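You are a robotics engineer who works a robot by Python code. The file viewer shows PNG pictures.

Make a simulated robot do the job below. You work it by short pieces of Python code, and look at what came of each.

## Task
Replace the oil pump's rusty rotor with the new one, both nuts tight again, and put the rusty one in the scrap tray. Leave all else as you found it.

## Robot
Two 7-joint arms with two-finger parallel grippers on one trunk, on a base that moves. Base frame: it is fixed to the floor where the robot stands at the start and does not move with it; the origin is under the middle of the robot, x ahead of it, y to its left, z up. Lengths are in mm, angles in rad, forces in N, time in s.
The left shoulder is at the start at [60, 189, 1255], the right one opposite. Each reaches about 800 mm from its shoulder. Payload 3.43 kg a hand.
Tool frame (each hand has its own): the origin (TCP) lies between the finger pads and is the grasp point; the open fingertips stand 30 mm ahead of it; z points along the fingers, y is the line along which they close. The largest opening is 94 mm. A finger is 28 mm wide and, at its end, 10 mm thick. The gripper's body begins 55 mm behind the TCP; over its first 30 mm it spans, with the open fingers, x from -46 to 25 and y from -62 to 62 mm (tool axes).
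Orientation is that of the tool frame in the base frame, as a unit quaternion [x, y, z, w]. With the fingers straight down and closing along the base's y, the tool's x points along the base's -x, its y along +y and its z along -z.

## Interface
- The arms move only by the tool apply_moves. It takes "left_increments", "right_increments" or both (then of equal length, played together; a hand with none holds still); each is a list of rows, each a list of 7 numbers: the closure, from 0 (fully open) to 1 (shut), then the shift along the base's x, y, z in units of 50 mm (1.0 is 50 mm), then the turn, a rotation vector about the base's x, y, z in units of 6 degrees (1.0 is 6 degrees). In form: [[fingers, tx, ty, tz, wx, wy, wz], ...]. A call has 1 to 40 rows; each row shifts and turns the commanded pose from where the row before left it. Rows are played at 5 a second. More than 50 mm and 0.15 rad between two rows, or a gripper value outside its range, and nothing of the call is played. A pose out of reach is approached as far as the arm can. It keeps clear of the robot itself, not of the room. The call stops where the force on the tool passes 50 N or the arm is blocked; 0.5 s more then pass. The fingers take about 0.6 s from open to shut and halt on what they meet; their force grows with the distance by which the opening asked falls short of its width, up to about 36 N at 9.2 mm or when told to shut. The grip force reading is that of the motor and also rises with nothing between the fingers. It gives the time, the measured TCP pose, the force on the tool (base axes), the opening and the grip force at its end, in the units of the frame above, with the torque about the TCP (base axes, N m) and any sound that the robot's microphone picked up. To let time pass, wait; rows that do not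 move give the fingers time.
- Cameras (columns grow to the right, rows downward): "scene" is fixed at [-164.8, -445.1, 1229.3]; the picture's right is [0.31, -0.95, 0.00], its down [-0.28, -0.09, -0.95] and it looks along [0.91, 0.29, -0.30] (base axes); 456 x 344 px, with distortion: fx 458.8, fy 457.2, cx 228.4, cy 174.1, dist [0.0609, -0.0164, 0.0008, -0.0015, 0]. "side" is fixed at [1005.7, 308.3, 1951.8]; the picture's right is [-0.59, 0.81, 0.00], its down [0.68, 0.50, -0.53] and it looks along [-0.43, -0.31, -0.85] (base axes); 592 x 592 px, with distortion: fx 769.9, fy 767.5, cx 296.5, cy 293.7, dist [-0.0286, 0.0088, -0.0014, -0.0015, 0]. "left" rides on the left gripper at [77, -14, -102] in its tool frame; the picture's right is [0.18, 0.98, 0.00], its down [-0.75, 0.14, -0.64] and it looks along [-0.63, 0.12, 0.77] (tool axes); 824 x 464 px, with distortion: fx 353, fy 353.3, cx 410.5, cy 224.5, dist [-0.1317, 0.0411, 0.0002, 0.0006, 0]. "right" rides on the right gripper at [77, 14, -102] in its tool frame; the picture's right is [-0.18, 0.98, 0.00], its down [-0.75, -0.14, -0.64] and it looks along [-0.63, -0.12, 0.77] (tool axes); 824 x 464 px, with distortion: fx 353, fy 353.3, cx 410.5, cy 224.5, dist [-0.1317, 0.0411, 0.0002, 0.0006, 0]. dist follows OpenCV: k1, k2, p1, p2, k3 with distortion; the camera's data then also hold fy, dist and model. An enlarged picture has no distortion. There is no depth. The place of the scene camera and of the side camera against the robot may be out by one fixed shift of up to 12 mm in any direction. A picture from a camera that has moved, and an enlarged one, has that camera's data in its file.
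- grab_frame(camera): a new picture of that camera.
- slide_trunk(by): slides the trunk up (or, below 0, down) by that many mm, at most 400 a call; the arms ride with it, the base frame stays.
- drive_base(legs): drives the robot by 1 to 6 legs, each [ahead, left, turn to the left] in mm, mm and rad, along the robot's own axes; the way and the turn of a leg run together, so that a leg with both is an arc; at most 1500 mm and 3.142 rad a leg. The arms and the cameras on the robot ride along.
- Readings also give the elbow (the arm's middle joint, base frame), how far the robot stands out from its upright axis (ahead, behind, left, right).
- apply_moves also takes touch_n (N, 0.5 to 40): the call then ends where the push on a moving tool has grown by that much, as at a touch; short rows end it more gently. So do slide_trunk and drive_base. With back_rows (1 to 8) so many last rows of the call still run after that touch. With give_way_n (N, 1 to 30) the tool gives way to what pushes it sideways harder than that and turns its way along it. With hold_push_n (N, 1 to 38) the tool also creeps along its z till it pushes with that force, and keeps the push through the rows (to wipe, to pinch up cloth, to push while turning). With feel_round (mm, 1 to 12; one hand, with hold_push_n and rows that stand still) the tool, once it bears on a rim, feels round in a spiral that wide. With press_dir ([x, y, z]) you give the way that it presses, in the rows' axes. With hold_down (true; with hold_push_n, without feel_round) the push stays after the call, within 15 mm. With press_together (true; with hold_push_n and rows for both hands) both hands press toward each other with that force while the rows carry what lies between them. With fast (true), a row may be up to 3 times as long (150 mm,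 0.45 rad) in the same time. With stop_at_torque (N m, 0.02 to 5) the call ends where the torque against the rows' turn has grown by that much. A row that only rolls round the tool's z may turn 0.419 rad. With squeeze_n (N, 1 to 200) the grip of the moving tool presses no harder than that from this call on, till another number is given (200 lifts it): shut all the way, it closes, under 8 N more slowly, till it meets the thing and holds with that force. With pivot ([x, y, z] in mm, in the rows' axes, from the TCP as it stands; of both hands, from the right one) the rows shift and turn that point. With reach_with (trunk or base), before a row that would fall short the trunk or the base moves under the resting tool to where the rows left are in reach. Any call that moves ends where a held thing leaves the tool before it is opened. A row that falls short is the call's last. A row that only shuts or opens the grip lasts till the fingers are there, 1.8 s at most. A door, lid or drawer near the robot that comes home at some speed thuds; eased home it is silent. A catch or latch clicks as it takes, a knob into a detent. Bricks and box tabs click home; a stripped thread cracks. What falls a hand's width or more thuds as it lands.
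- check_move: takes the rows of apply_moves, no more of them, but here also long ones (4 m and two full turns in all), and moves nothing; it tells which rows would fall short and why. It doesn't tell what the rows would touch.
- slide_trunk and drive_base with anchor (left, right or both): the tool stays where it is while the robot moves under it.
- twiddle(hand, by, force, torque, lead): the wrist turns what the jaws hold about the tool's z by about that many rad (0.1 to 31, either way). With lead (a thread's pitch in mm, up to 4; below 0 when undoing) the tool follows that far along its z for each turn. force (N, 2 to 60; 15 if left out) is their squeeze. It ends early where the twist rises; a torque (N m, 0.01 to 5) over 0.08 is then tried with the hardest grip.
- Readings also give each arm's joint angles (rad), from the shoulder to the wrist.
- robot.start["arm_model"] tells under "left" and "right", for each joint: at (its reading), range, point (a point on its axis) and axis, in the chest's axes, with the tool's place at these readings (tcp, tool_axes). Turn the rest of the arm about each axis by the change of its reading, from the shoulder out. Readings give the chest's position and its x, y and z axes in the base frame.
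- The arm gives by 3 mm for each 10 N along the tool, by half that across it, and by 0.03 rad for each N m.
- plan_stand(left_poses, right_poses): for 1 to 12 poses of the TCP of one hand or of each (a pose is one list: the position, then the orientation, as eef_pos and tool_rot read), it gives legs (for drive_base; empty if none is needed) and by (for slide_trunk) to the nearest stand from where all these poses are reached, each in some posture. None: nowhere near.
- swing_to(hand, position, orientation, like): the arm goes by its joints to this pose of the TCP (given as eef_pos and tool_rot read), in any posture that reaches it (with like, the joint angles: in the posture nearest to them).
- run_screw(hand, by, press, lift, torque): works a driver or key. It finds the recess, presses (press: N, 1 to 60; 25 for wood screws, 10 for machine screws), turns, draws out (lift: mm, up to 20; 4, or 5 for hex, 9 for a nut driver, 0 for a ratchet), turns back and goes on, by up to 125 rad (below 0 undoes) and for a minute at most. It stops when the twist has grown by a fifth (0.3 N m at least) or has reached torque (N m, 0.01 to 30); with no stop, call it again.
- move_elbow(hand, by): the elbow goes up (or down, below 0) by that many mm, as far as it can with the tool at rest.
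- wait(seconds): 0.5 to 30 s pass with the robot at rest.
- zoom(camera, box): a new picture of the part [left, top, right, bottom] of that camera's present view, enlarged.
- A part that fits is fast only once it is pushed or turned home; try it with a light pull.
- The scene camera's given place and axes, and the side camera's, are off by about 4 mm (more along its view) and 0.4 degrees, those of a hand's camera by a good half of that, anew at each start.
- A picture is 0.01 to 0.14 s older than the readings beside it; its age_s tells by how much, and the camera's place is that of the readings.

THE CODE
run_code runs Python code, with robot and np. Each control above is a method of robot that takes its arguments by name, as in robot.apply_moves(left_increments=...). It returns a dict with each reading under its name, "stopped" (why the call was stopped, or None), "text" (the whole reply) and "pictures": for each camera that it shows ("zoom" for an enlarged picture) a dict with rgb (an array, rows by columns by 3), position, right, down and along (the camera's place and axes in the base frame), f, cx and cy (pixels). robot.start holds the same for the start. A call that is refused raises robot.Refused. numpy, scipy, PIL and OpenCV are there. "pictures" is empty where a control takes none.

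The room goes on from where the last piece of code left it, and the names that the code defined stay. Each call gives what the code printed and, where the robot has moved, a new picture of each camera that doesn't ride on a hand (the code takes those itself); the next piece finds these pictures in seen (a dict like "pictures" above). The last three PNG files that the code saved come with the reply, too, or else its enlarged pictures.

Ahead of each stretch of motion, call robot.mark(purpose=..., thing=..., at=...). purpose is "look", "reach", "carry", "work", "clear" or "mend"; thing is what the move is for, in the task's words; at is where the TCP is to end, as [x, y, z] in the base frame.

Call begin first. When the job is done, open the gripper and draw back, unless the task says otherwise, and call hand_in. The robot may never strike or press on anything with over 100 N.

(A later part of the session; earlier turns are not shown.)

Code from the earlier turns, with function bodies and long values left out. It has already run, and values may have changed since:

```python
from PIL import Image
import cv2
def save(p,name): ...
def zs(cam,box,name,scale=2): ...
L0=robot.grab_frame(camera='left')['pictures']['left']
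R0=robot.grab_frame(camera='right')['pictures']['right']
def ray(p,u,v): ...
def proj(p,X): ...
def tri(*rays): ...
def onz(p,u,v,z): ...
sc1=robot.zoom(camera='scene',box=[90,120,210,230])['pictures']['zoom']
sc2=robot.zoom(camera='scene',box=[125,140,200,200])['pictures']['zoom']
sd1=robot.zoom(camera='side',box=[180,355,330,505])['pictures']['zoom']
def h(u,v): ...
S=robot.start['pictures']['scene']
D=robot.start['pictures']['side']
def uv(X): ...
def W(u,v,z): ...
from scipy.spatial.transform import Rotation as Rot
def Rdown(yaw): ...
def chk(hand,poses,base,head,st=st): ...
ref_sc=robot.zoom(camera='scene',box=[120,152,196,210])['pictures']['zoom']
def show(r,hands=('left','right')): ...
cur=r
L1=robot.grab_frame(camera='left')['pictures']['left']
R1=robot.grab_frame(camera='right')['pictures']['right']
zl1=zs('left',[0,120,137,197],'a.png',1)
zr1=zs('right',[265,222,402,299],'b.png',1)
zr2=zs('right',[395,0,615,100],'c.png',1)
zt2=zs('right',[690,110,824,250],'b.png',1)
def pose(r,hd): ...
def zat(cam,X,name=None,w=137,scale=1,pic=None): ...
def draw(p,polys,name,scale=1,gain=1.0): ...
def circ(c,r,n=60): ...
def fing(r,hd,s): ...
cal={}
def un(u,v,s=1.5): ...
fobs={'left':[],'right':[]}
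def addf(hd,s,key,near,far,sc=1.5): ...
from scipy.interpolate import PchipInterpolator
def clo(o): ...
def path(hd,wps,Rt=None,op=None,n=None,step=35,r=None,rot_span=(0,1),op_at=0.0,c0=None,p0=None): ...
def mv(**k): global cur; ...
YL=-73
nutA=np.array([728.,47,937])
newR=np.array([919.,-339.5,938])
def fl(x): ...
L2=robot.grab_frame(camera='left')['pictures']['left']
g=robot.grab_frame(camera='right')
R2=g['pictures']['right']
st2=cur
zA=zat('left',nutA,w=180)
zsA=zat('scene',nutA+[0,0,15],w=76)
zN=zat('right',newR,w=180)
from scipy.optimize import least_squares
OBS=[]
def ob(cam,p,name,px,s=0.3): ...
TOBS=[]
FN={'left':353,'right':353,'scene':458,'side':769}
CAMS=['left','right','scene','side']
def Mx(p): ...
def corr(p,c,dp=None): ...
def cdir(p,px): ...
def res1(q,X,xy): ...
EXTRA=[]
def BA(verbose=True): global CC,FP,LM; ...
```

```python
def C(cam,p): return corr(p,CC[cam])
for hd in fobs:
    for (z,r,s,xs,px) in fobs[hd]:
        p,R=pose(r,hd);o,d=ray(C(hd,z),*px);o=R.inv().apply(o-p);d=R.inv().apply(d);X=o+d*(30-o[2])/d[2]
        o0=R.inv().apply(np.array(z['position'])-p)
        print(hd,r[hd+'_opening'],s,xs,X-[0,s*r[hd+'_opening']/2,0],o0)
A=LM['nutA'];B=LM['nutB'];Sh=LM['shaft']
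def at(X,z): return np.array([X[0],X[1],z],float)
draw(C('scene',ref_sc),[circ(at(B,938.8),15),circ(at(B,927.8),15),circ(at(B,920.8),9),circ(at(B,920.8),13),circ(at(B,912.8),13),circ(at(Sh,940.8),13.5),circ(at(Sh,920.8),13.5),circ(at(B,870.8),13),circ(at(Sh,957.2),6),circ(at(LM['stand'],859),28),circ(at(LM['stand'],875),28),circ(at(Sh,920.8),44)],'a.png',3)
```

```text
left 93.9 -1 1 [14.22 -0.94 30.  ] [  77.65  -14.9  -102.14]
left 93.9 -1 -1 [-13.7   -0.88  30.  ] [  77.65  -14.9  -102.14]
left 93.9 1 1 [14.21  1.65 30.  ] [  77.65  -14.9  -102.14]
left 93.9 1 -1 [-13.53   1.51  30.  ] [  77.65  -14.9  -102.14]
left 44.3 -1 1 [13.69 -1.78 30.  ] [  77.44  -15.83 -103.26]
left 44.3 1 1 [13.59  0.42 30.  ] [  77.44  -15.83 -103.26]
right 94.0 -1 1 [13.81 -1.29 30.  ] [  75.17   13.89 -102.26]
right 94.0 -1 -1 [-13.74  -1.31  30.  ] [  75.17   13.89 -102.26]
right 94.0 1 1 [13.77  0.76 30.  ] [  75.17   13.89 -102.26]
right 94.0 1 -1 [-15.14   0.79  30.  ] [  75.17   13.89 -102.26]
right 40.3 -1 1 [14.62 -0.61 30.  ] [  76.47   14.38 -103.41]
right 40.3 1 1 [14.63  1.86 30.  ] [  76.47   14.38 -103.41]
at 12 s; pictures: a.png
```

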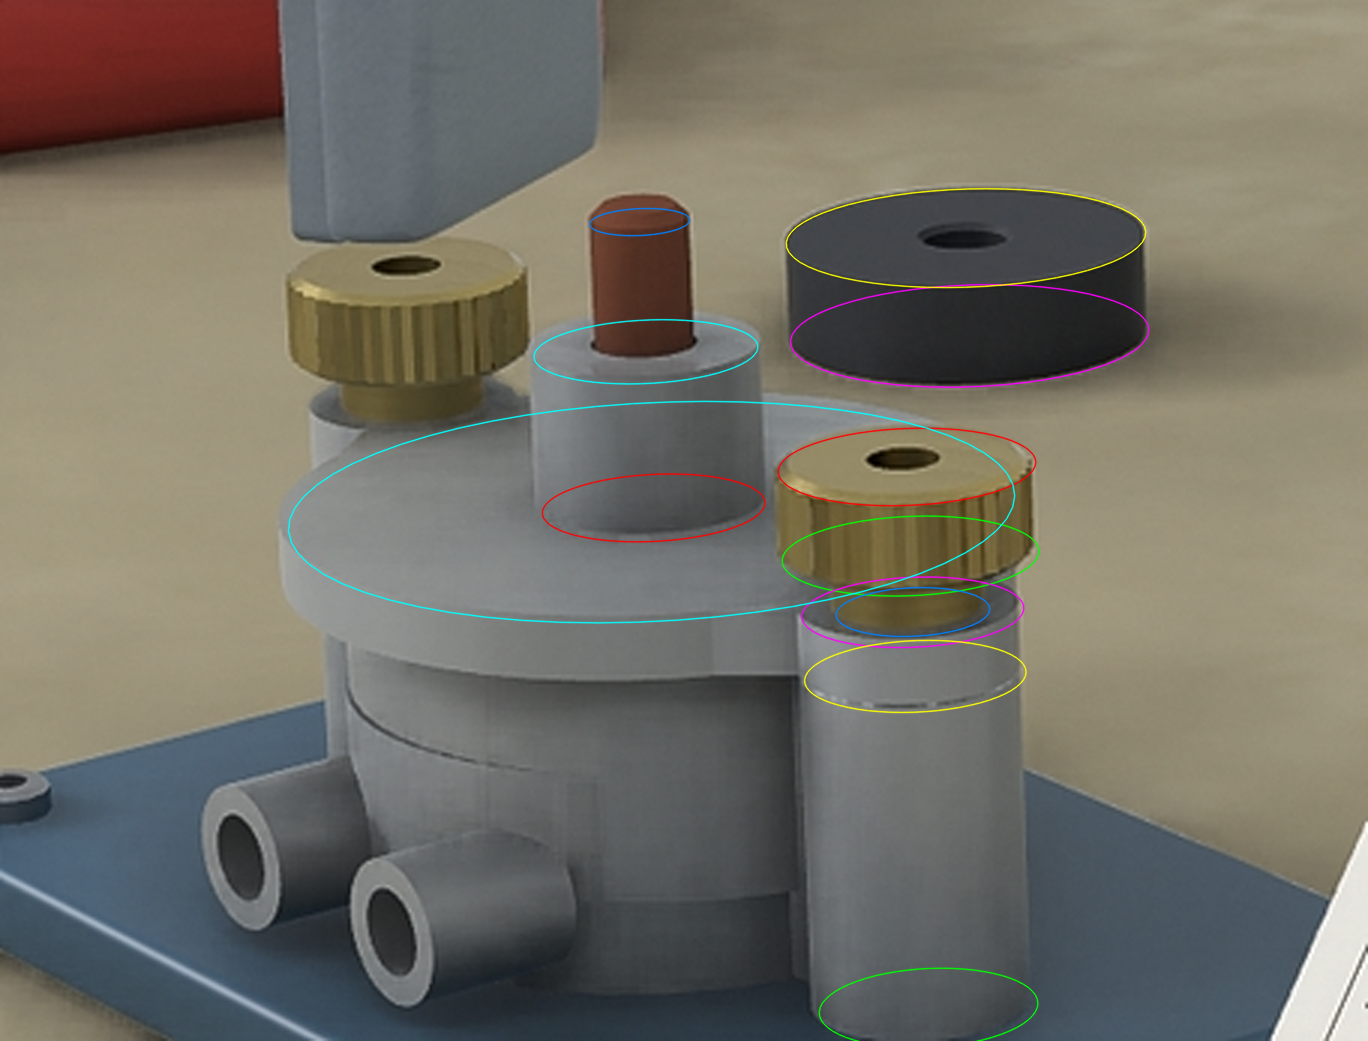

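```python
st1=cal['left',-1,94][1]
np.set_printoptions(precision=4)
for hd,lst in (('left',[(L0,robot.start),(L1,st1),(L2,st2)]),('right',[(R0,robot.start),(R1,st1),(R2,st2)])):
    for z,r in lst:
        p,R=pose(r,hd);print(hd,R.inv().apply(z['position']-p),(R.inv()*Rot.from_matrix(Mx(z))).as_rotvec(degrees=True))
np.set_printoptions(precision=2)
MOUNT={}
for hd,lst in (('left',[(L0,robot.start),(L1,st1),(L2,st2)]),('right',[(R0,robot.start),(R1,st1),(R2,st2)])):
    MOUNT[hd]=(np.array([77,-14 if hd=='left' else 14,-102.3]),Rot.concatenate([pose(r,hd)[1].inv()*Rot.from_matrix(Mx(z)) for z,r in lst]).mean())
def tie(z,r,hd):
    if z.get('tied'): return z
    p,R=pose(r,hd); Rc=Rot.concatenate([R*MOUNT[hd][1],Rot.from_matrix(Mx(z))]).mean([.7,.3])
    z['raw']={k:z[k] for k in('position','right','down','along')}
    z['position']=p+R.apply(MOUNT[hd][0]); z['right'],z['down'],z['along']=(R*MOUNT[hd][1]).as_matrix().T; z['tied']=True; return z
for z in (L1,zl1,cal['left',-1,94][0],cal['left',1,94][0]): tie(z,st1,'left')
for z in (R1,zr1,zr2,zt2,cal['right',-1,94][0],cal['right',1,94][0]): tie(z,st1,'right')
for z in (L2,zA): tie(z,st2,'left')
for z in (R2,zN): tie(z,st2,'right')
fobs['right']=[f for f in fobs['right'] if not(f[2]==1 and f[3]==-1)]
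BA();print(np.linalg.norm(LM['nutA']-LM['nutB']))
```

```text
left [  79.1066  -14.0066 -103.2142] [-33.4142 -27.5412  75.9385]
left [  77.6456  -14.8966 -102.1423] [-33.3346 -27.5655  75.8575]
left [  77.4366  -15.8317 -103.2568] [-33.2204 -27.5401  75.8829]
right [  76.6064   13.7    -103.147 ] [-29.072  -34.9697  95.9632]
right [  75.1708   13.8948 -102.2553] [-28.9877 -34.9607  96.0093]
right [  76.4659   14.3821 -103.4061] [-29.0935 -34.7619  96.0177]
chi2 25.800298402221046 dof 61 FP [-0.26  0.86 -0.  ]
left [ 1.16  0.85  1.98 -0.19 -0.03 -0.08] [0.26 0.41 0.66 0.1  0.09 0.06]
right [ 1.76 -0.13  0.21  0.06 -0.08 -0.25] [0.27 0.41 0.68 0.09 0.09 0.07]
scene [ 0.94 -1.87  2.8   0.06  0.   -0.03] [2.69 2.86 5.19 0.16 0.14 0.21]
side [-0.85  1.36 -3.34 -0.16 -0.01  0.02] [3.36 3.65 3.6  0.18 0.17 0.16]
new [ 923.38 -341.29  935.11] [0.64 0.47 1.25]
nutA [727.44  46.71 939.04] [0.32 0.32 0.76]
nutB [673.55 -47.45 939.03] [0.35 0.4  0.77]
s1 [697.7   91.67 874.38] [0.65 0.6  0.92]
s2 [620.56 -43.76 874.37] [0.55 0.6  0.92]
s3 [703.68 -92.1  874.38] [0.43 0.5  0.92]
s4 [781.22  43.76 874.4 ] [0.42 0.39 0.92]
shaft [700.3   -0.45 957.95] [0.37 0.37 0.89]
stand [967.56  80.49 874.17] [0.77 0.46 1.11]
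108.48353002055956
at 12 s; pictures: none, as the robot has not moved
```

```python
A=LM['nutA'].copy();B=LM['nutB'].copy();Sh=LM['shaft'].copy()
ZG=954.7
robot.mark(purpose='reach',thing='first nut',at=fl(at(A,ZG)))
mv(left_increments=path('left',[at(A,978),at(A,ZG)],Rdown(YL),39,n=5))
def hz(hd,X,w=180):
    pic=robot.grab_frame(camera=hd)['pictures'][hd]
    return tie(zat(hd,X,w=w,pic=pic),cur,hd)
st3=cur
zA2=hz('left',A,200); draw(C('left',zA2),[fing(cur,'left',-1),fing(cur,'left',1),circ(A,13.8),circ(A,4.4)],'a.png',1.5)
zsA2=zat('scene',A,w=76); draw(C('scene',zsA2),[fing(cur,'left',-1),fing(cur,'left',1),circ(A,15)],'b.png',2.5)
```

```text
t 13.6 stopped None
left [727.6  46.7 956.3] uv [606.77 404.24 956.3 ] yaw/tilt [-72.75   0.07  -0.09] F [0.3, 0.4, -0.3] T [-0.03, 0.02, 0.04] open 39.2 gf 0.1
   left joints allow a turn about the tool's z of: [5.411, -6.109]
   robot x, y, heading: [423.6, 113.7, -0.282]
   chest position: [427.5, 111.8, 1300.7]
at 14 s; pictures: scene, side, a.png, b.png
```

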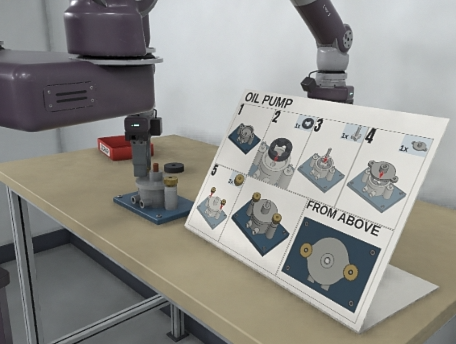

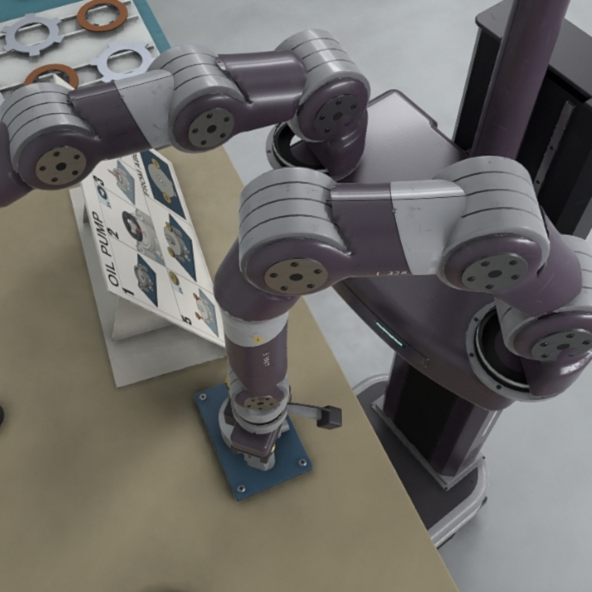

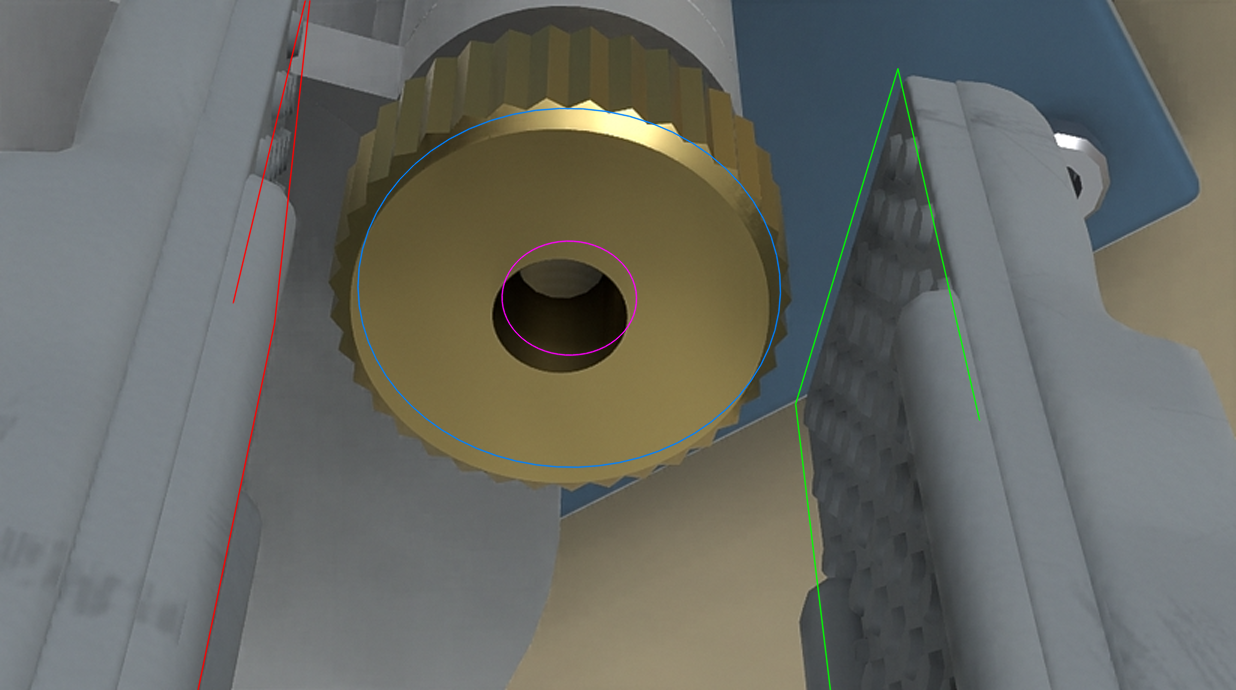

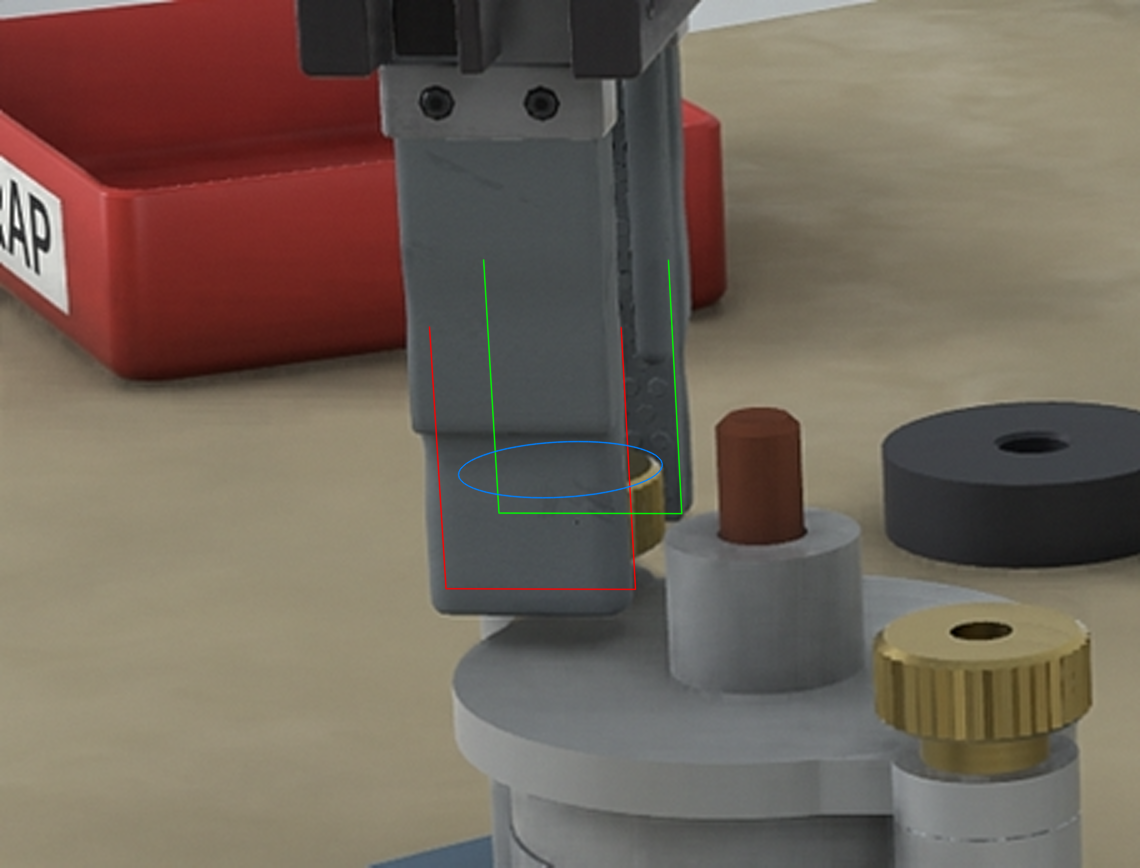

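```python
import inspect
ob('left',zA2,'nutA',un(560,316),0.15)
cal['left',1,39]=(zA2,st3); addf('left',1,39,(909,74),(803,407))
TOBS.append(('scene',zsA2,st3,'left',1,-1,un(682,521,2.5)))
def BA(verbose=True):
    global CC,LM,FP,KK
    names=sorted({o[2] for o in OBS}); X0={n:(LM[n] if n in LM else tri(*[ray(o[1],*o[3]) for o in OBS if o[2]==n])[0]) for n in names}
    keys=sorted({(o[0],tuple(o[1]['position'])) for o in OBS if o[0] in('left','right')})
    xy=[cdir(o[1],o[3]) for o in OBS]; fxy={hd:[cdir(f[0],f[4]) for f in fobs[hd]] for hd in fobs}; txy=[cdir(t[1],t[6]) for t in TOBS]
    def unpack(x):
        C={c:x[6*i:6*i+6] for i,c in enumerate(CAMS)};F=x[24:27]
        L={n:X0[n]+x[27+3*i:30+3*i] for i,n in enumerate(names)};k0=27+3*len(names)
        return C,F,L,{k:x[k0+6*i:k0+6*i+6] for i,k in enumerate(keys)}
    def fc(r,hd,s,xs,F):
        p,R=pose(r,hd);return p+R.apply([xs*(14+F[0]),s*(r[hd+'_opening']/2+F[1]),30+F[2]])
    def f(x):
        C,F,L,K=unpack(x);out=[]
        for o,m in zip(OBS,xy):
            out+=list(res1(corr(o[1],C[o[0]],K.get((o[0],tuple(o[1]['position'])))),L[o[2]],m)*FN[o[0]]/o[4])
        for hd in fobs:
            for (z,r,s,xs,px),m in zip(fobs[hd],fxy[hd]): out+=list(res1(corr(z,C[hd]),fc(r,hd,s,xs,F),m)*353/0.5)
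        for (cam,z,r,hd,s,xs,px),m in zip(TOBS,txy): out+=list(res1(corr(z,C[cam]),fc(r,hd,s,xs,F)+K.get(key(r,hd),np.zeros(6))[:3],m)*FN[cam]/0.25)
        for c in CAMS: out+=list(C[c]/(np.array([1.5,1.5,2.5,.17,.17,.17]) if c in('left','right') else np.array([6,6,8,.3,.3,.3])))
        out+=list(F/np.array([.5,1.5,.5]))
        for k in K: out+=list(K[k]/np.array([.5,.5,.5,.06,.06,.06]))
        for e in EXTRA: out+=list(np.atleast_1d(e(L)))
        return np.array(out)
    s=least_squares(f,np.zeros(27+3*len(names)+6*len(keys)),method='lm')
    CC,FP,LM,KK=unpack(s.x); sd=np.sqrt(np.diag(np.linalg.inv(s.jac.T@s.jac)))
    if verbose:
        print('chi2',2*s.cost,'dof',len(s.fun)-len(s.x),'FP',FP)
        for i,c in enumerate(CAMS): print(c,CC[c],sd[6*i:6*i+6])
        for i,n in enumerate(names): print(n,LM[n],sd[27+3*i:30+3*i])
        for i,o in enumerate(OBS):
            if np.abs(s.fun[2*i:2*i+2]).max()>2: print('big',o[0],o[2],s.fun[2*i:2*i+2])
def key(r,hd): p,R=pose(r,hd); return (hd,tuple(p+R.apply(MOUNT[hd][0])))
BA(); print(KK[key(st3,'left')],KK[key(st2,'left')])
def FK(r,hd):
    m=robot.start['arm_model'][hd];q=np.array(r[hd+'_joint angles'])-np.array(m['at']);X=np.array(m['tcp'],float)
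    for i in range(6,-1,-1):
        a=np.array(m['axis'][i]);c=np.array(m['point'][i]);X=c+Rot.from_rotvec(a/np.linalg.norm(a)*q[i]).apply(X-c)
    return Rot.from_euler('z',-0.284).apply(X)+np.array([427,112,r['chest position'][2]])
for r in (st1,st2,st3): print(FK(r,'left')-pose(r,'left')[0],FK(r,'right')-pose(r,'right')[0],pose(r,'right')[0])
```

```text
chi2 30.119129476550526 dof 69 FP [-0.19  0.88  0.01]
left [ 1.12  0.88  1.94 -0.15  0.01 -0.09] [0.28 0.42 0.62 0.11 0.09 0.07]
right [ 1.72 -0.13 -0.03  0.06 -0.06 -0.26] [0.31 0.43 0.64 0.11 0.1  0.08]
scene [ 0.76 -3.11  4.46  0.04 -0.01 -0.03] [2.71 2.89 5.11 0.16 0.14 0.21]
side [-1.    0.99 -1.61 -0.16 -0.01 -0.  ] [3.36 3.65 3.65 0.18 0.17 0.16]
new [ 923.4  -341.24  935.12] [0.79 0.68 1.38]
nutA [727.1   46.59 940.01] [0.34 0.35 0.71]
nutB [673.41 -47.32 940.  ] [0.38 0.43 0.72]
s1 [697.42  91.49 875.45] [0.66 0.62 0.86]
s2 [620.52 -43.66 875.44] [0.58 0.6  0.86]
s3 [703.47 -91.83 875.45] [0.45 0.53 0.86]
s4 [780.78  43.69 875.46] [0.44 0.41 0.86]
shaft [700.08  -0.44 958.84] [0.39 0.4  0.85]
stand [967.04  80.51 874.85] [0.82 0.52 1.1 ]
[-0.    0.33 -0.5   0.02  0.    0.  ] [-0.57 -0.26  0.61 -0.01  0.01  0.  ]
[-0.2  -1.52  0.63] [ 0.03 -0.95  0.23] [ 702.3  -99.  1157.3]
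[-1.23 -0.21  2.57] [-0.97 -0.12  3.07] [ 918.4 -339.8 1012.5]
[-0.04 -0.12  0.41] [-1.13 -0.08  3.  ] [ 918.3 -339.7 1012.7]
at 14 s; pictures: none, as the robot has not moved
```

```python
A=LM['nutA'].copy();B=LM['nutB'].copy();Sh=LM['shaft'].copy()
robot.mark(purpose='work',thing='first nut',at=fl(at(A,965)))
cur=robot.twiddle(hand='left',by=-6.28,force=20,torque=1.2,lead=-1.5); show(cur,['left'])
zA3=hz('left',A,200); draw(C('left',zA3),[circ(A,13.8),circ(A,4.4)],'a.png',1.5)
zsA3=zat('scene',A,w=76); draw(C('scene',zsA3),[circ(A,4.4),circ(at(A,922),9.5)],'b.png',2.5)
```

```text
t 25.8 stopped None
left [726.5  46.9 957.9] uv [605.72 403.87 957.9 ] yaw/tilt [107.25  -0.16   0.02] F [-0.5, 0.3, 0.4] T [-0.01, 0.01, -0.06] open 45.3 gf 0.1
   robot x, y, heading: [423.6, 113.7, -0.282]
   chest position: [427.4, 111.6, 1300.9]
   fingers rolled: -6.283
   strokes: 3
at 26 s; pictures: scene, side, a.png, b.png
```

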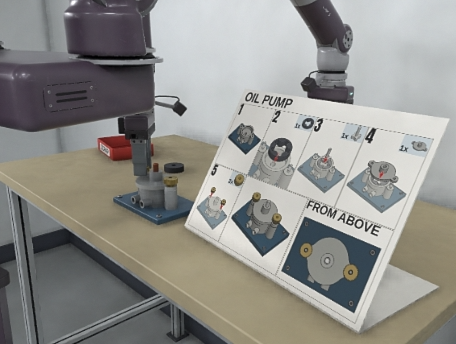

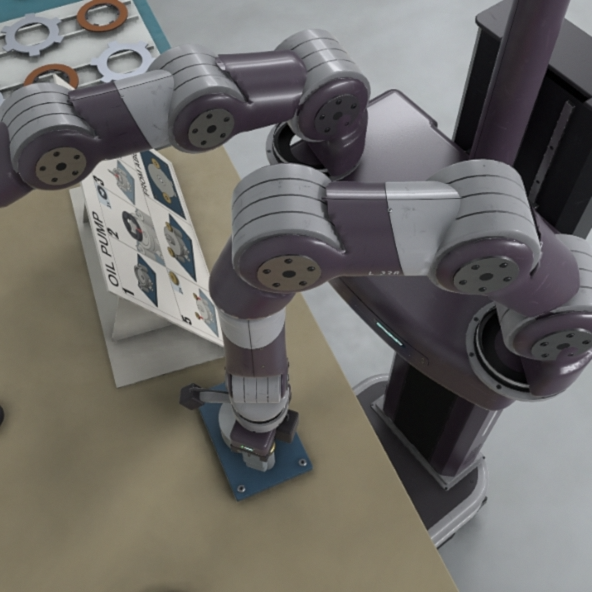

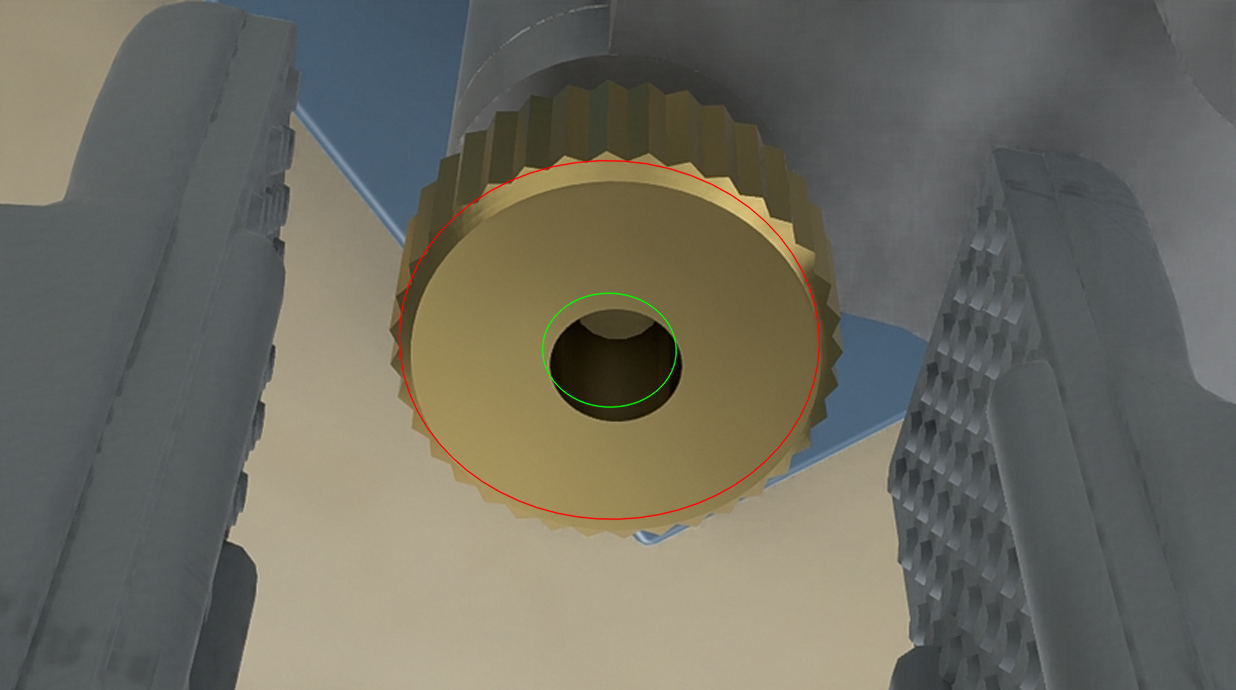

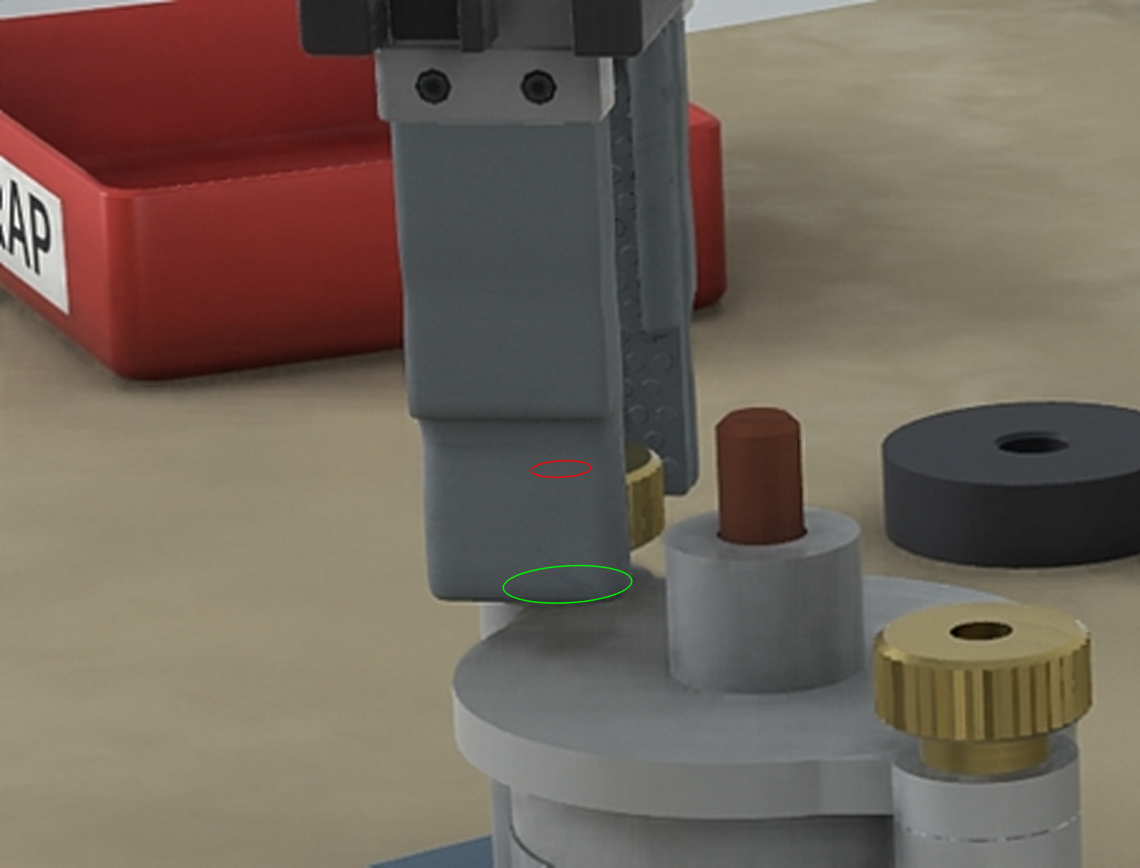

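```python
print(cur['text'])
st4=cur
a=zsA2['rgb'][165:240,240:280];b=zsA3['rgb'][165:240,240:280]
Image.fromarray(cv2.resize(np.hstack([a,b]),None,fx=10,fy=10,interpolation=cv2.INTER_CUBIC)).save('a.png')
for im in (zsA2,zsA3):
    x=im['rgb'].astype(float)[165:240,254:262];m=np.clip(((x[...,0]-x[...,2])/(x[...,0]+x[...,2]+1)-0.03)/0.15,0,1)
    print((m.sum(1)*np.arange(75)).sum()/m.sum(),m.sum()/8)
print(proj(C('scene',zsA3),[A,A+[0,0,1]]))
p,R=pose(cur,'left')
z=zat('scene',p+R.apply([50,-10,-102]),w=100)
draw(C('scene',z),[p+R.apply([[77,-14,-102]]),p+R.apply([[98.4,-18,-70],[98.4,-18,-140]]),p+R.apply([[118,-21,-70],[118,-21,-140]])],'b.png',2)
print('card',[uv(tri(ray(C('side',D),*a),ray(C('scene',S),*b))[0]) for a,b in [((108,291),(245,90)),((235,350),(185,227))]],uv(B))
```

```text
t: 25.8
left_eef_pos: [726.5, 46.9, 957.9]
left_tool_rot: [0.805, -0.593, 0.001, -0.001]
left_ft_force: [-0.5, 0.3, 0.4]
left_mean force: [0.39, 0.35, -2.55]
left_wrist_torque: [-0.01, 0.01, -0.06]
left_opening: 45.3
left_grasp_force: 0.1
left_joint angles: [-0.595, 0.684, 0.606, 1.848, 1.504, 0.002, 1.243]
left_elbow: [703.7, 77.7, 1436.2]
right_eef_pos: [918.2, -339.9, 1012.5]
right_tool_rot: [0.141, 0.99, 0.001, -0.001]
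right_ft_force: [0.3, 0.7, 0.4]
right_mean force: [0.08, 0.13, 0.21]
right_wrist_torque: [-0.02, 0.0, -0.01]
right_opening: 40.3
right_grasp_force: 0.1
right_joint angles: [0.197, 1.299, -0.038, 0.972, 0.0, 0.909, -0.197]
right_elbow: [711.7, -226.8, 1356.8]
trunk travel left (down, up): [-873.0, 117.0]
robot x, y, heading: [423.6, 113.7, -0.282]
stands out: [648.0, 244.0, 279.0, 345.0]
chest position: [427.4, 111.6, 1300.9]
chest axes: [[0.9604, -0.2787, -0.002], [0.2787, 0.9604, 0.001], [0.0017, -0.0015, 1.0]]
fingers rolled: -6.283
strokes: 3
38.63586120258221 40.73335802180566
36.65994817216275 42.24350882921094
[[223.91 187.1 ]
 [223.76 184.53]]
card [array([ 729.34,  200.27, 1120.89]), array([579.32, 211.33, 863.36])] [606.85 295.73 940.  ]
at 26 s; pictures: a.png, b.png
```

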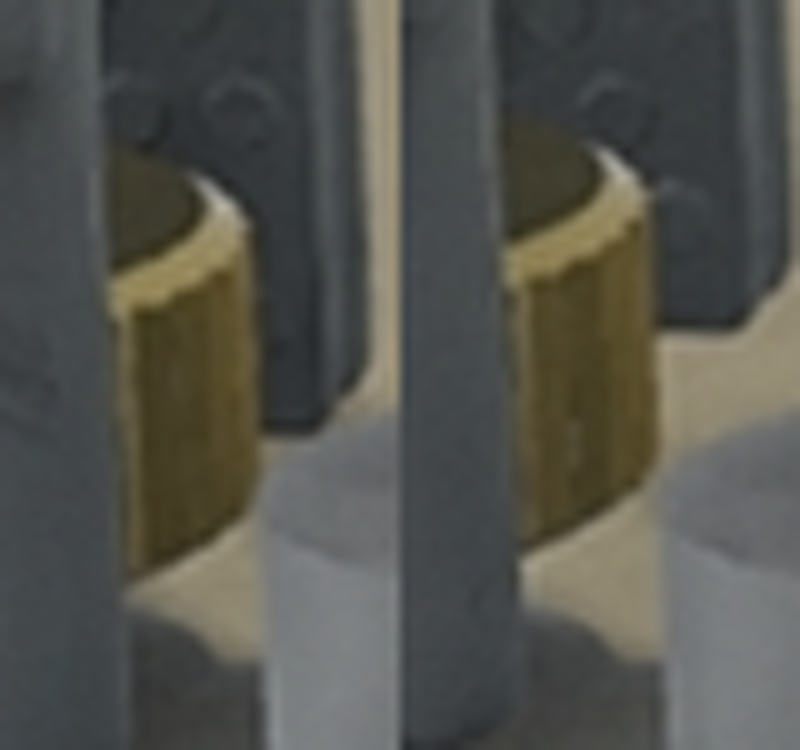

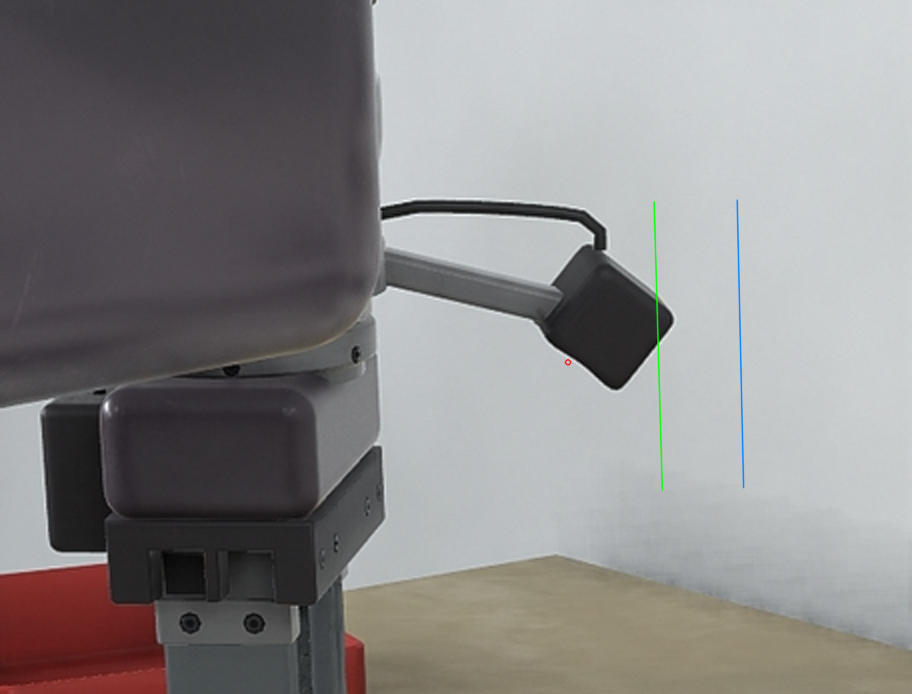

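```python
cur=robot.twiddle(hand='left',by=-31,force=15,torque=1.2,lead=-1.25); show(cur,['left']); print(cur['left_joint angles'])
zA4=hz('left',A+[0,0,6],200); draw(C('left',zA4),[circ(A+[0,0,7.4],13.8),circ(A+[0,0,7.4],4.4)],'a.png',1.5)
zsA4=zat('scene',A,w=76); draw(C('scene',zsA4),[circ(at(A,922),9.5)],'b.png',2.5)
```

```text
t 73.0 stopped it has come off its thread and is still held
left [727.6  47.8 966.6] uv [606.22 405.2  966.6 ] yaw/tilt [-100.07    0.13    0.34] F [-0.3, 0.0, -0.9] T [-0.02, 0.0, 0.04] open 29.4 gf 12.6
   robot x, y, heading: [423.6, 113.7, -0.282]
   chest position: [427.6, 111.6, 1300.8]
   fingers rolled: -21.468
   strokes: 8
   stopped: it has come off its thread and is still held
[-0.597, 0.714, 0.504, 1.922, 2.744, -0.005, 2.674]
at 73 s; pictures: scene, side, a.png, b.png
```

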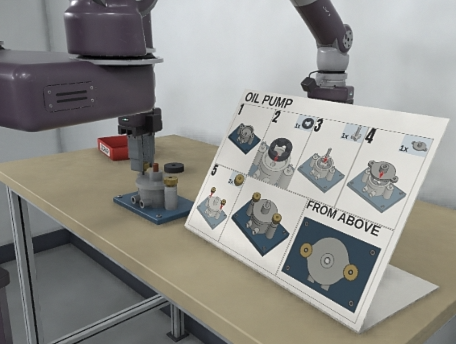

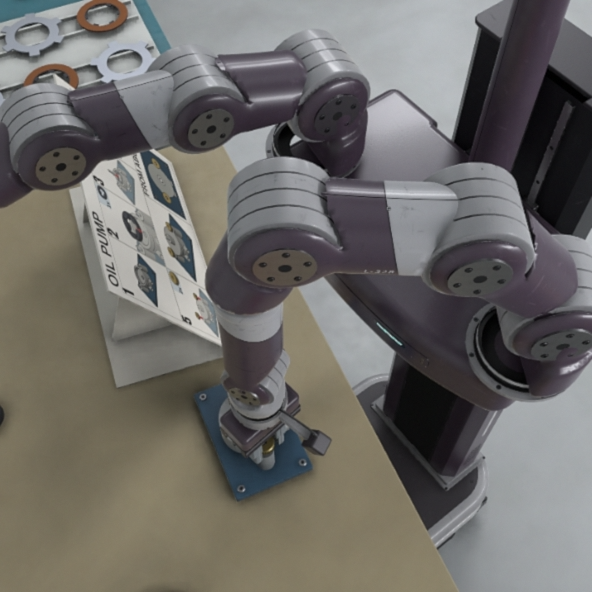

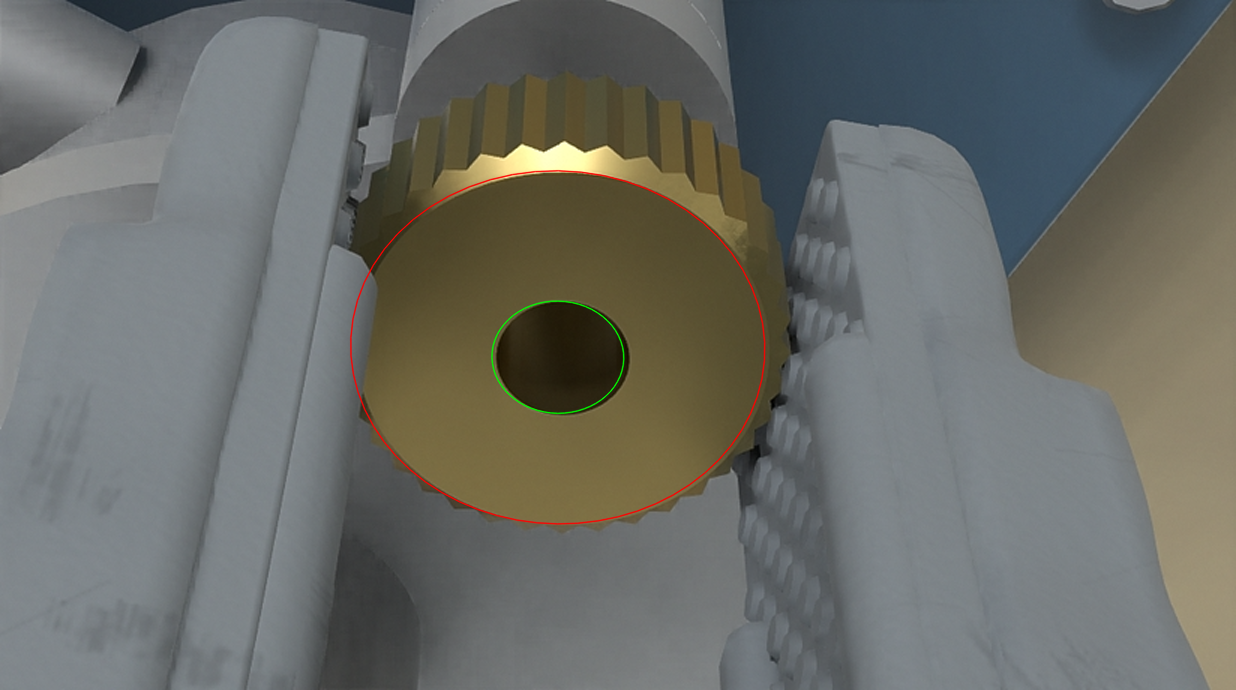

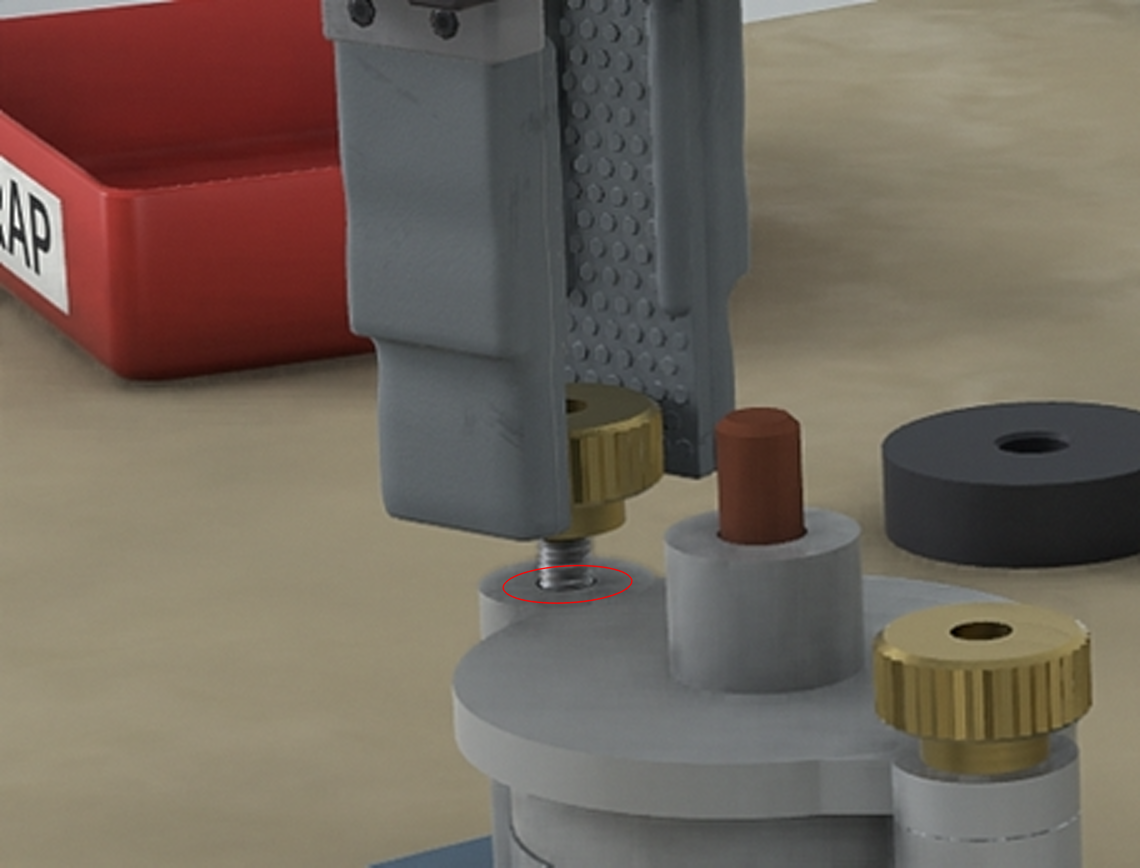

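```python
offA=cur
def yawof(r,hd): return (pose(r,hd)[1]*Rot.from_quat([0,1,0,0]).inv()).as_euler('zyx',degrees=True)[0]
def path2(hd,wps,dyaw,op,n,r=None,span=(0,1),level=True,p0=None,ops=None):
    """smooth rows through waypoints, rolling by dyaw (deg) about the vertical within the time span"""
    r=r or cur; p,R=pose(r,hd)
    if p0 is not None: p=np.array(p0,float)
    P=np.vstack([p]+[np.array(w,float) for w in wps]); d=np.r_[0,np.cumsum(np.maximum(np.linalg.norm(np.diff(P,axis=0),axis=1),1e-3))]
    t=np.linspace(0,1,n+1); s=3*t**2-2*t**3; Q=PchipInterpolator(d,P)(s*d[-1])
    i0,i1=int(round(span[0]*n)),int(round(span[1]*n)); w=np.zeros(n); w[i0:i1]=1
    if i1-i0>4: w[i0]=w[i1-1]=.5
    w/=w.sum()
    return [[float(x) for x in [clo(op if ops is None else ops[min(i,len(ops)-1)]),*((Q[i+1]-Q[i])/50),0,0,dyaw*w[i]/6]] for i in range(n)]
ZT=858.9
PA=W(620,492,0)
p=pose(cur,'left')[0]
rows=path2('left',[at(p,980),W(612,440,978),at(PA,935),at(PA,ZT+34.9+4)],-153,0,22,span=(.12,1))
print(np.abs(np.array(rows)).max(0)); print(np.array([uv(x) for x in p+np.cumsum(np.array(rows)[:,1:4]*50,0)]))
print(robot.check_move(left_increments=rows)['text'])
```

```text
[1.   0.15 0.18 0.17 0.   0.   1.42]
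[[606.22 405.2  967.82]
 [606.22 405.2  971.45]
 [606.22 405.2  976.7 ]
 [606.22 405.2  980.  ]
 [606.64 407.67 979.91]
 [607.89 415.13 979.59]
 [609.74 426.23 979.03]
 [611.62 437.63 978.23]
 [613.09 446.9  976.57]
 [614.7  457.24 972.52]
 [616.34 467.86 966.43]
 [617.83 477.62 958.9 ]
 [619.01 485.42 950.65]
 [619.76 490.39 942.37]
 [620.   492.   934.7 ]
 [620.   492.   927.19]
 [620.   492.   919.62]
 [620.   492.   912.57]
 [620.   492.   906.51]
 [620.   492.   901.83]
 [620.   492.   898.84]
 [620.   492.   897.8 ]]
every row is in reach
at 73 s; pictures: scene, side
```

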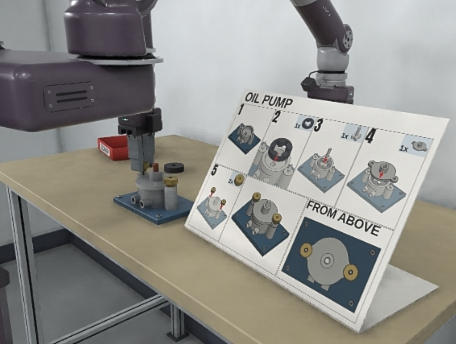

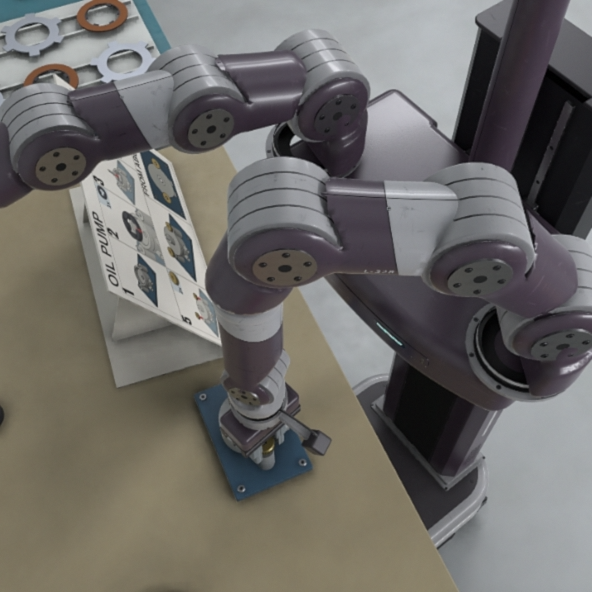

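```python
robot.mark(purpose='carry',thing='first nut',at=fl(at(PA,ZT+34.9)))
mv(left_increments=rows,squeeze_n=15); print(cur['left_joint angles'])
p=pose(cur,'left')[0]
z=zat('scene',p-[0,0,30],w=76); draw(C('scene',z),[circ(at(p,ZT),9.5),circ(p-[0,0,34.9],9.5)],'b.png',2.5)
z=hz('left',p-[0,0,17],260); draw(C('left',z),[circ(p-[0,0,16.9],13.8)],'a.png',1)
```

```text
t 77.8 stopped None
left [782.1 115.8 898. ] uv [619.42 491.34 898.  ] yaw/tilt [106.99   0.18   0.14] F [-0.2, 0.1, -0.6] T [0.04, -0.02, 0.0] open 29.4 gf 12.9
   left joints allow a turn about the tool's z of: [6.283, -3.316]
   robot x, y, heading: [423.6, 113.7, -0.282]
   chest position: [427.9, 112.0, 1300.8]
[-0.3, 0.712, 0.93, 1.497, 1.255, 0.0, 1.194]
at 78 s; pictures: scene, side, b.png, a.png
```

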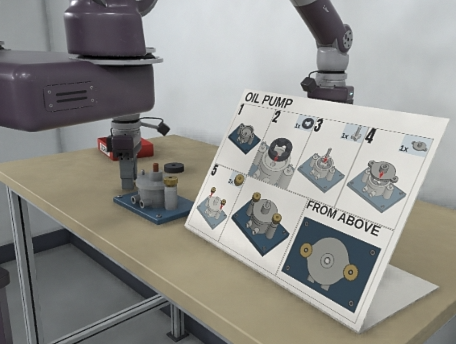

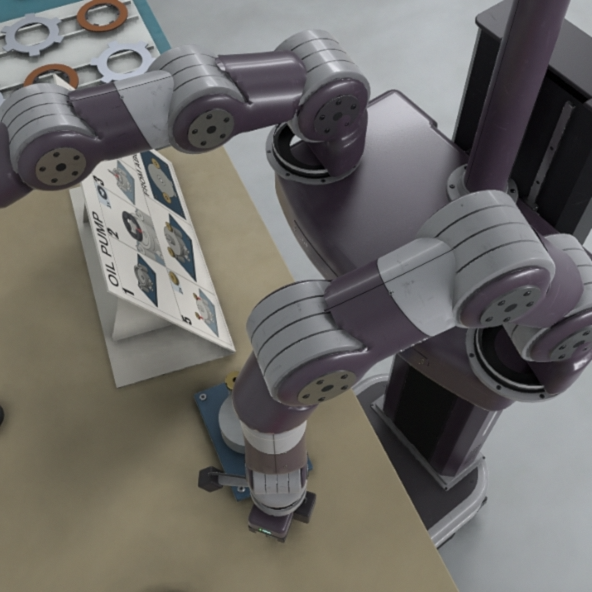

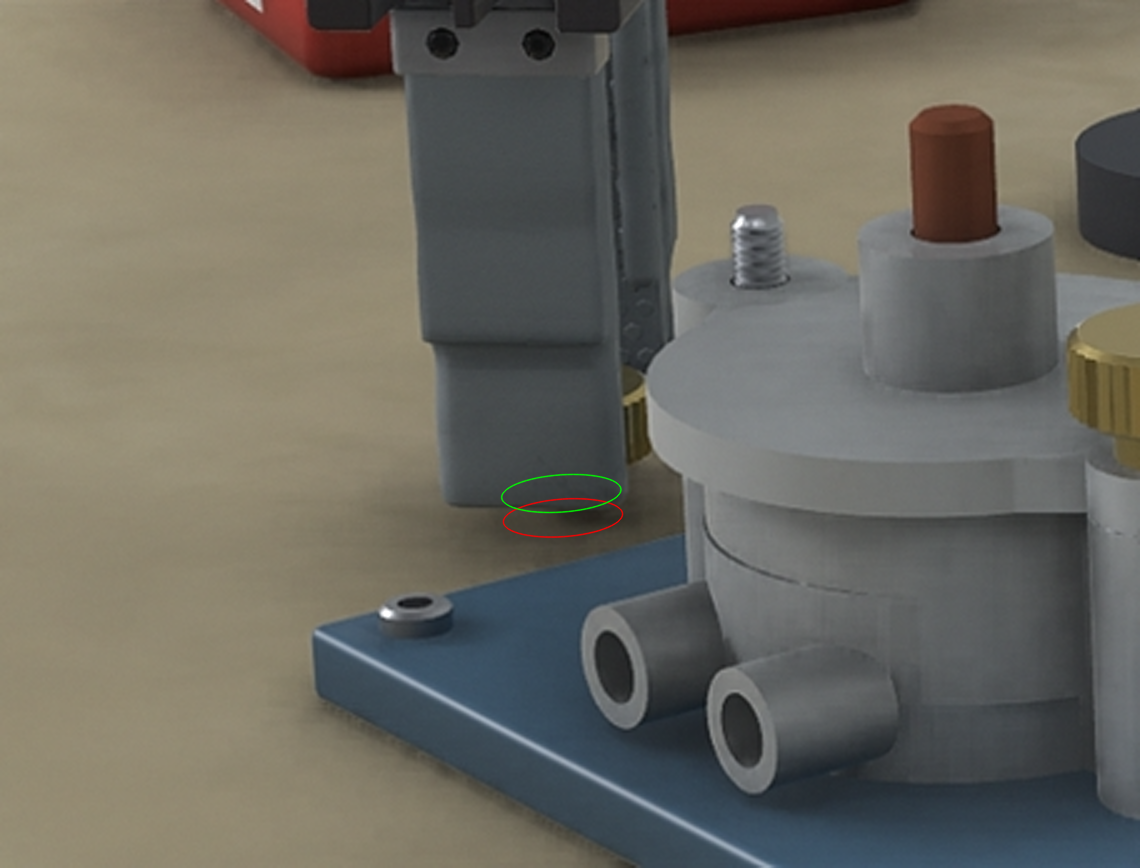

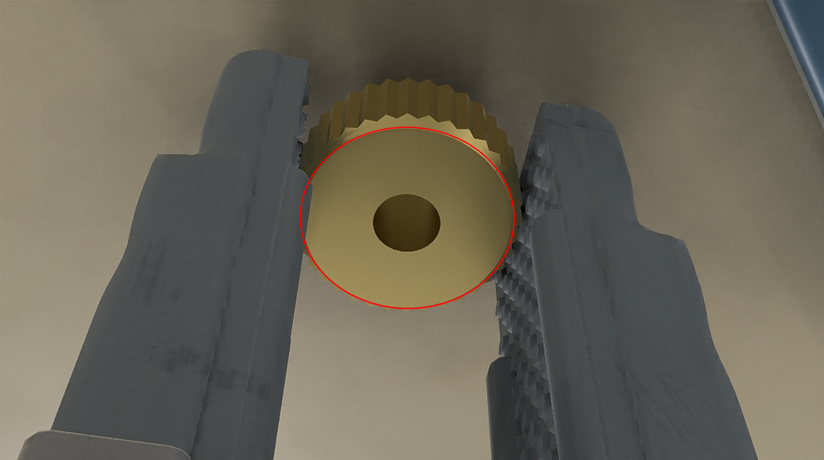

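```python
mv(left_increments=[[1,0,0,-1.2/50,0,0,0]]*6,touch_n=2)
parkA=cur
print(parkA['left_eef_pos'])
p=pose(cur,'left')[0]
rows=[[clo(40),0,0,0,0,0,0]]+path2('left',[at(p,925),W(612,470,985),W(606,405,1006),W(606,335,1006),at(B,990)],-217,40,29,span=(.08,1))
print(np.abs(np.array(rows)).max(0)); print(np.array([uv(x) for x in p+np.cumsum(np.array(rows)[:,1:4]*50,0)]))
print(robot.check_move(left_increments=rows)['text'])
```

```text
t 79.3 stopped stopped in row 5 (left hand): the force on the tool changed by as much as was asked; the commanded pose now lies on the row's line, as far along as the tool got
left [783.3 114.8 894.8] uv [620.96 491.07 894.8 ] yaw/tilt [107.25   0.25   0.04] F [-0.1, -0.1, 1.7] T [-0.01, -0.01, 0.01] open 29.4 gf 12.4
   left joints allow a turn about the tool's z of: [6.283, -3.316]
   robot x, y, heading: [423.6, 113.7, -0.282]
   chest position: [427.6, 112.0, 1300.8]
   stopped in row 5 (left hand): the force on the tool changed by as much as was asked; the commanded pose now lies on the row's line, as far along as the tool got
[783.3, 114.8, 894.8]
[0.57 0.17 0.26 0.25 0.   0.   1.39]
[[ 620.96  491.07  894.8 ]
 [ 620.96  491.07  895.78]
 [ 620.96  491.07  898.62]
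 [ 620.96  491.07  903.17]
 [ 620.96  491.07  909.26]
 [ 620.96  491.07  916.7 ]
 [ 620.96  491.07  925.28]
 [ 620.57  490.29  935.42]
 [ 619.42  487.95  947.26]
 [ 617.6   484.06  959.9 ]
 [ 615.32  478.82  972.03]
 [ 612.93  472.68  981.97]
 [ 610.83  465.36  988.7 ]
 [ 609.16  454.05  994.8 ]
 [ 607.88  439.74 1000.11]
 [ 606.92  424.12 1004.  ]
 [ 606.18  408.98 1005.9 ]
 [ 605.66  395.19 1006.  ]
 [ 605.48  381.48 1006.  ]
 [ 605.53  368.1  1006.  ]
 [ 605.69  355.4  1006.  ]
 [ 605.88  343.64 1006.  ]
 [ 606.02  333.07 1005.94]
 [ 606.17  323.69 1004.17]
 [ 606.33  315.54 1000.98]
 [ 606.49  308.67  997.48]
 [ 606.63  303.16  994.35]
 [ 606.75  299.1   991.97]
 [ 606.82  296.59  990.5 ]
 [ 606.85  295.73  990.  ]]
every row is in reach
at 79 s; pictures: scene, side
```

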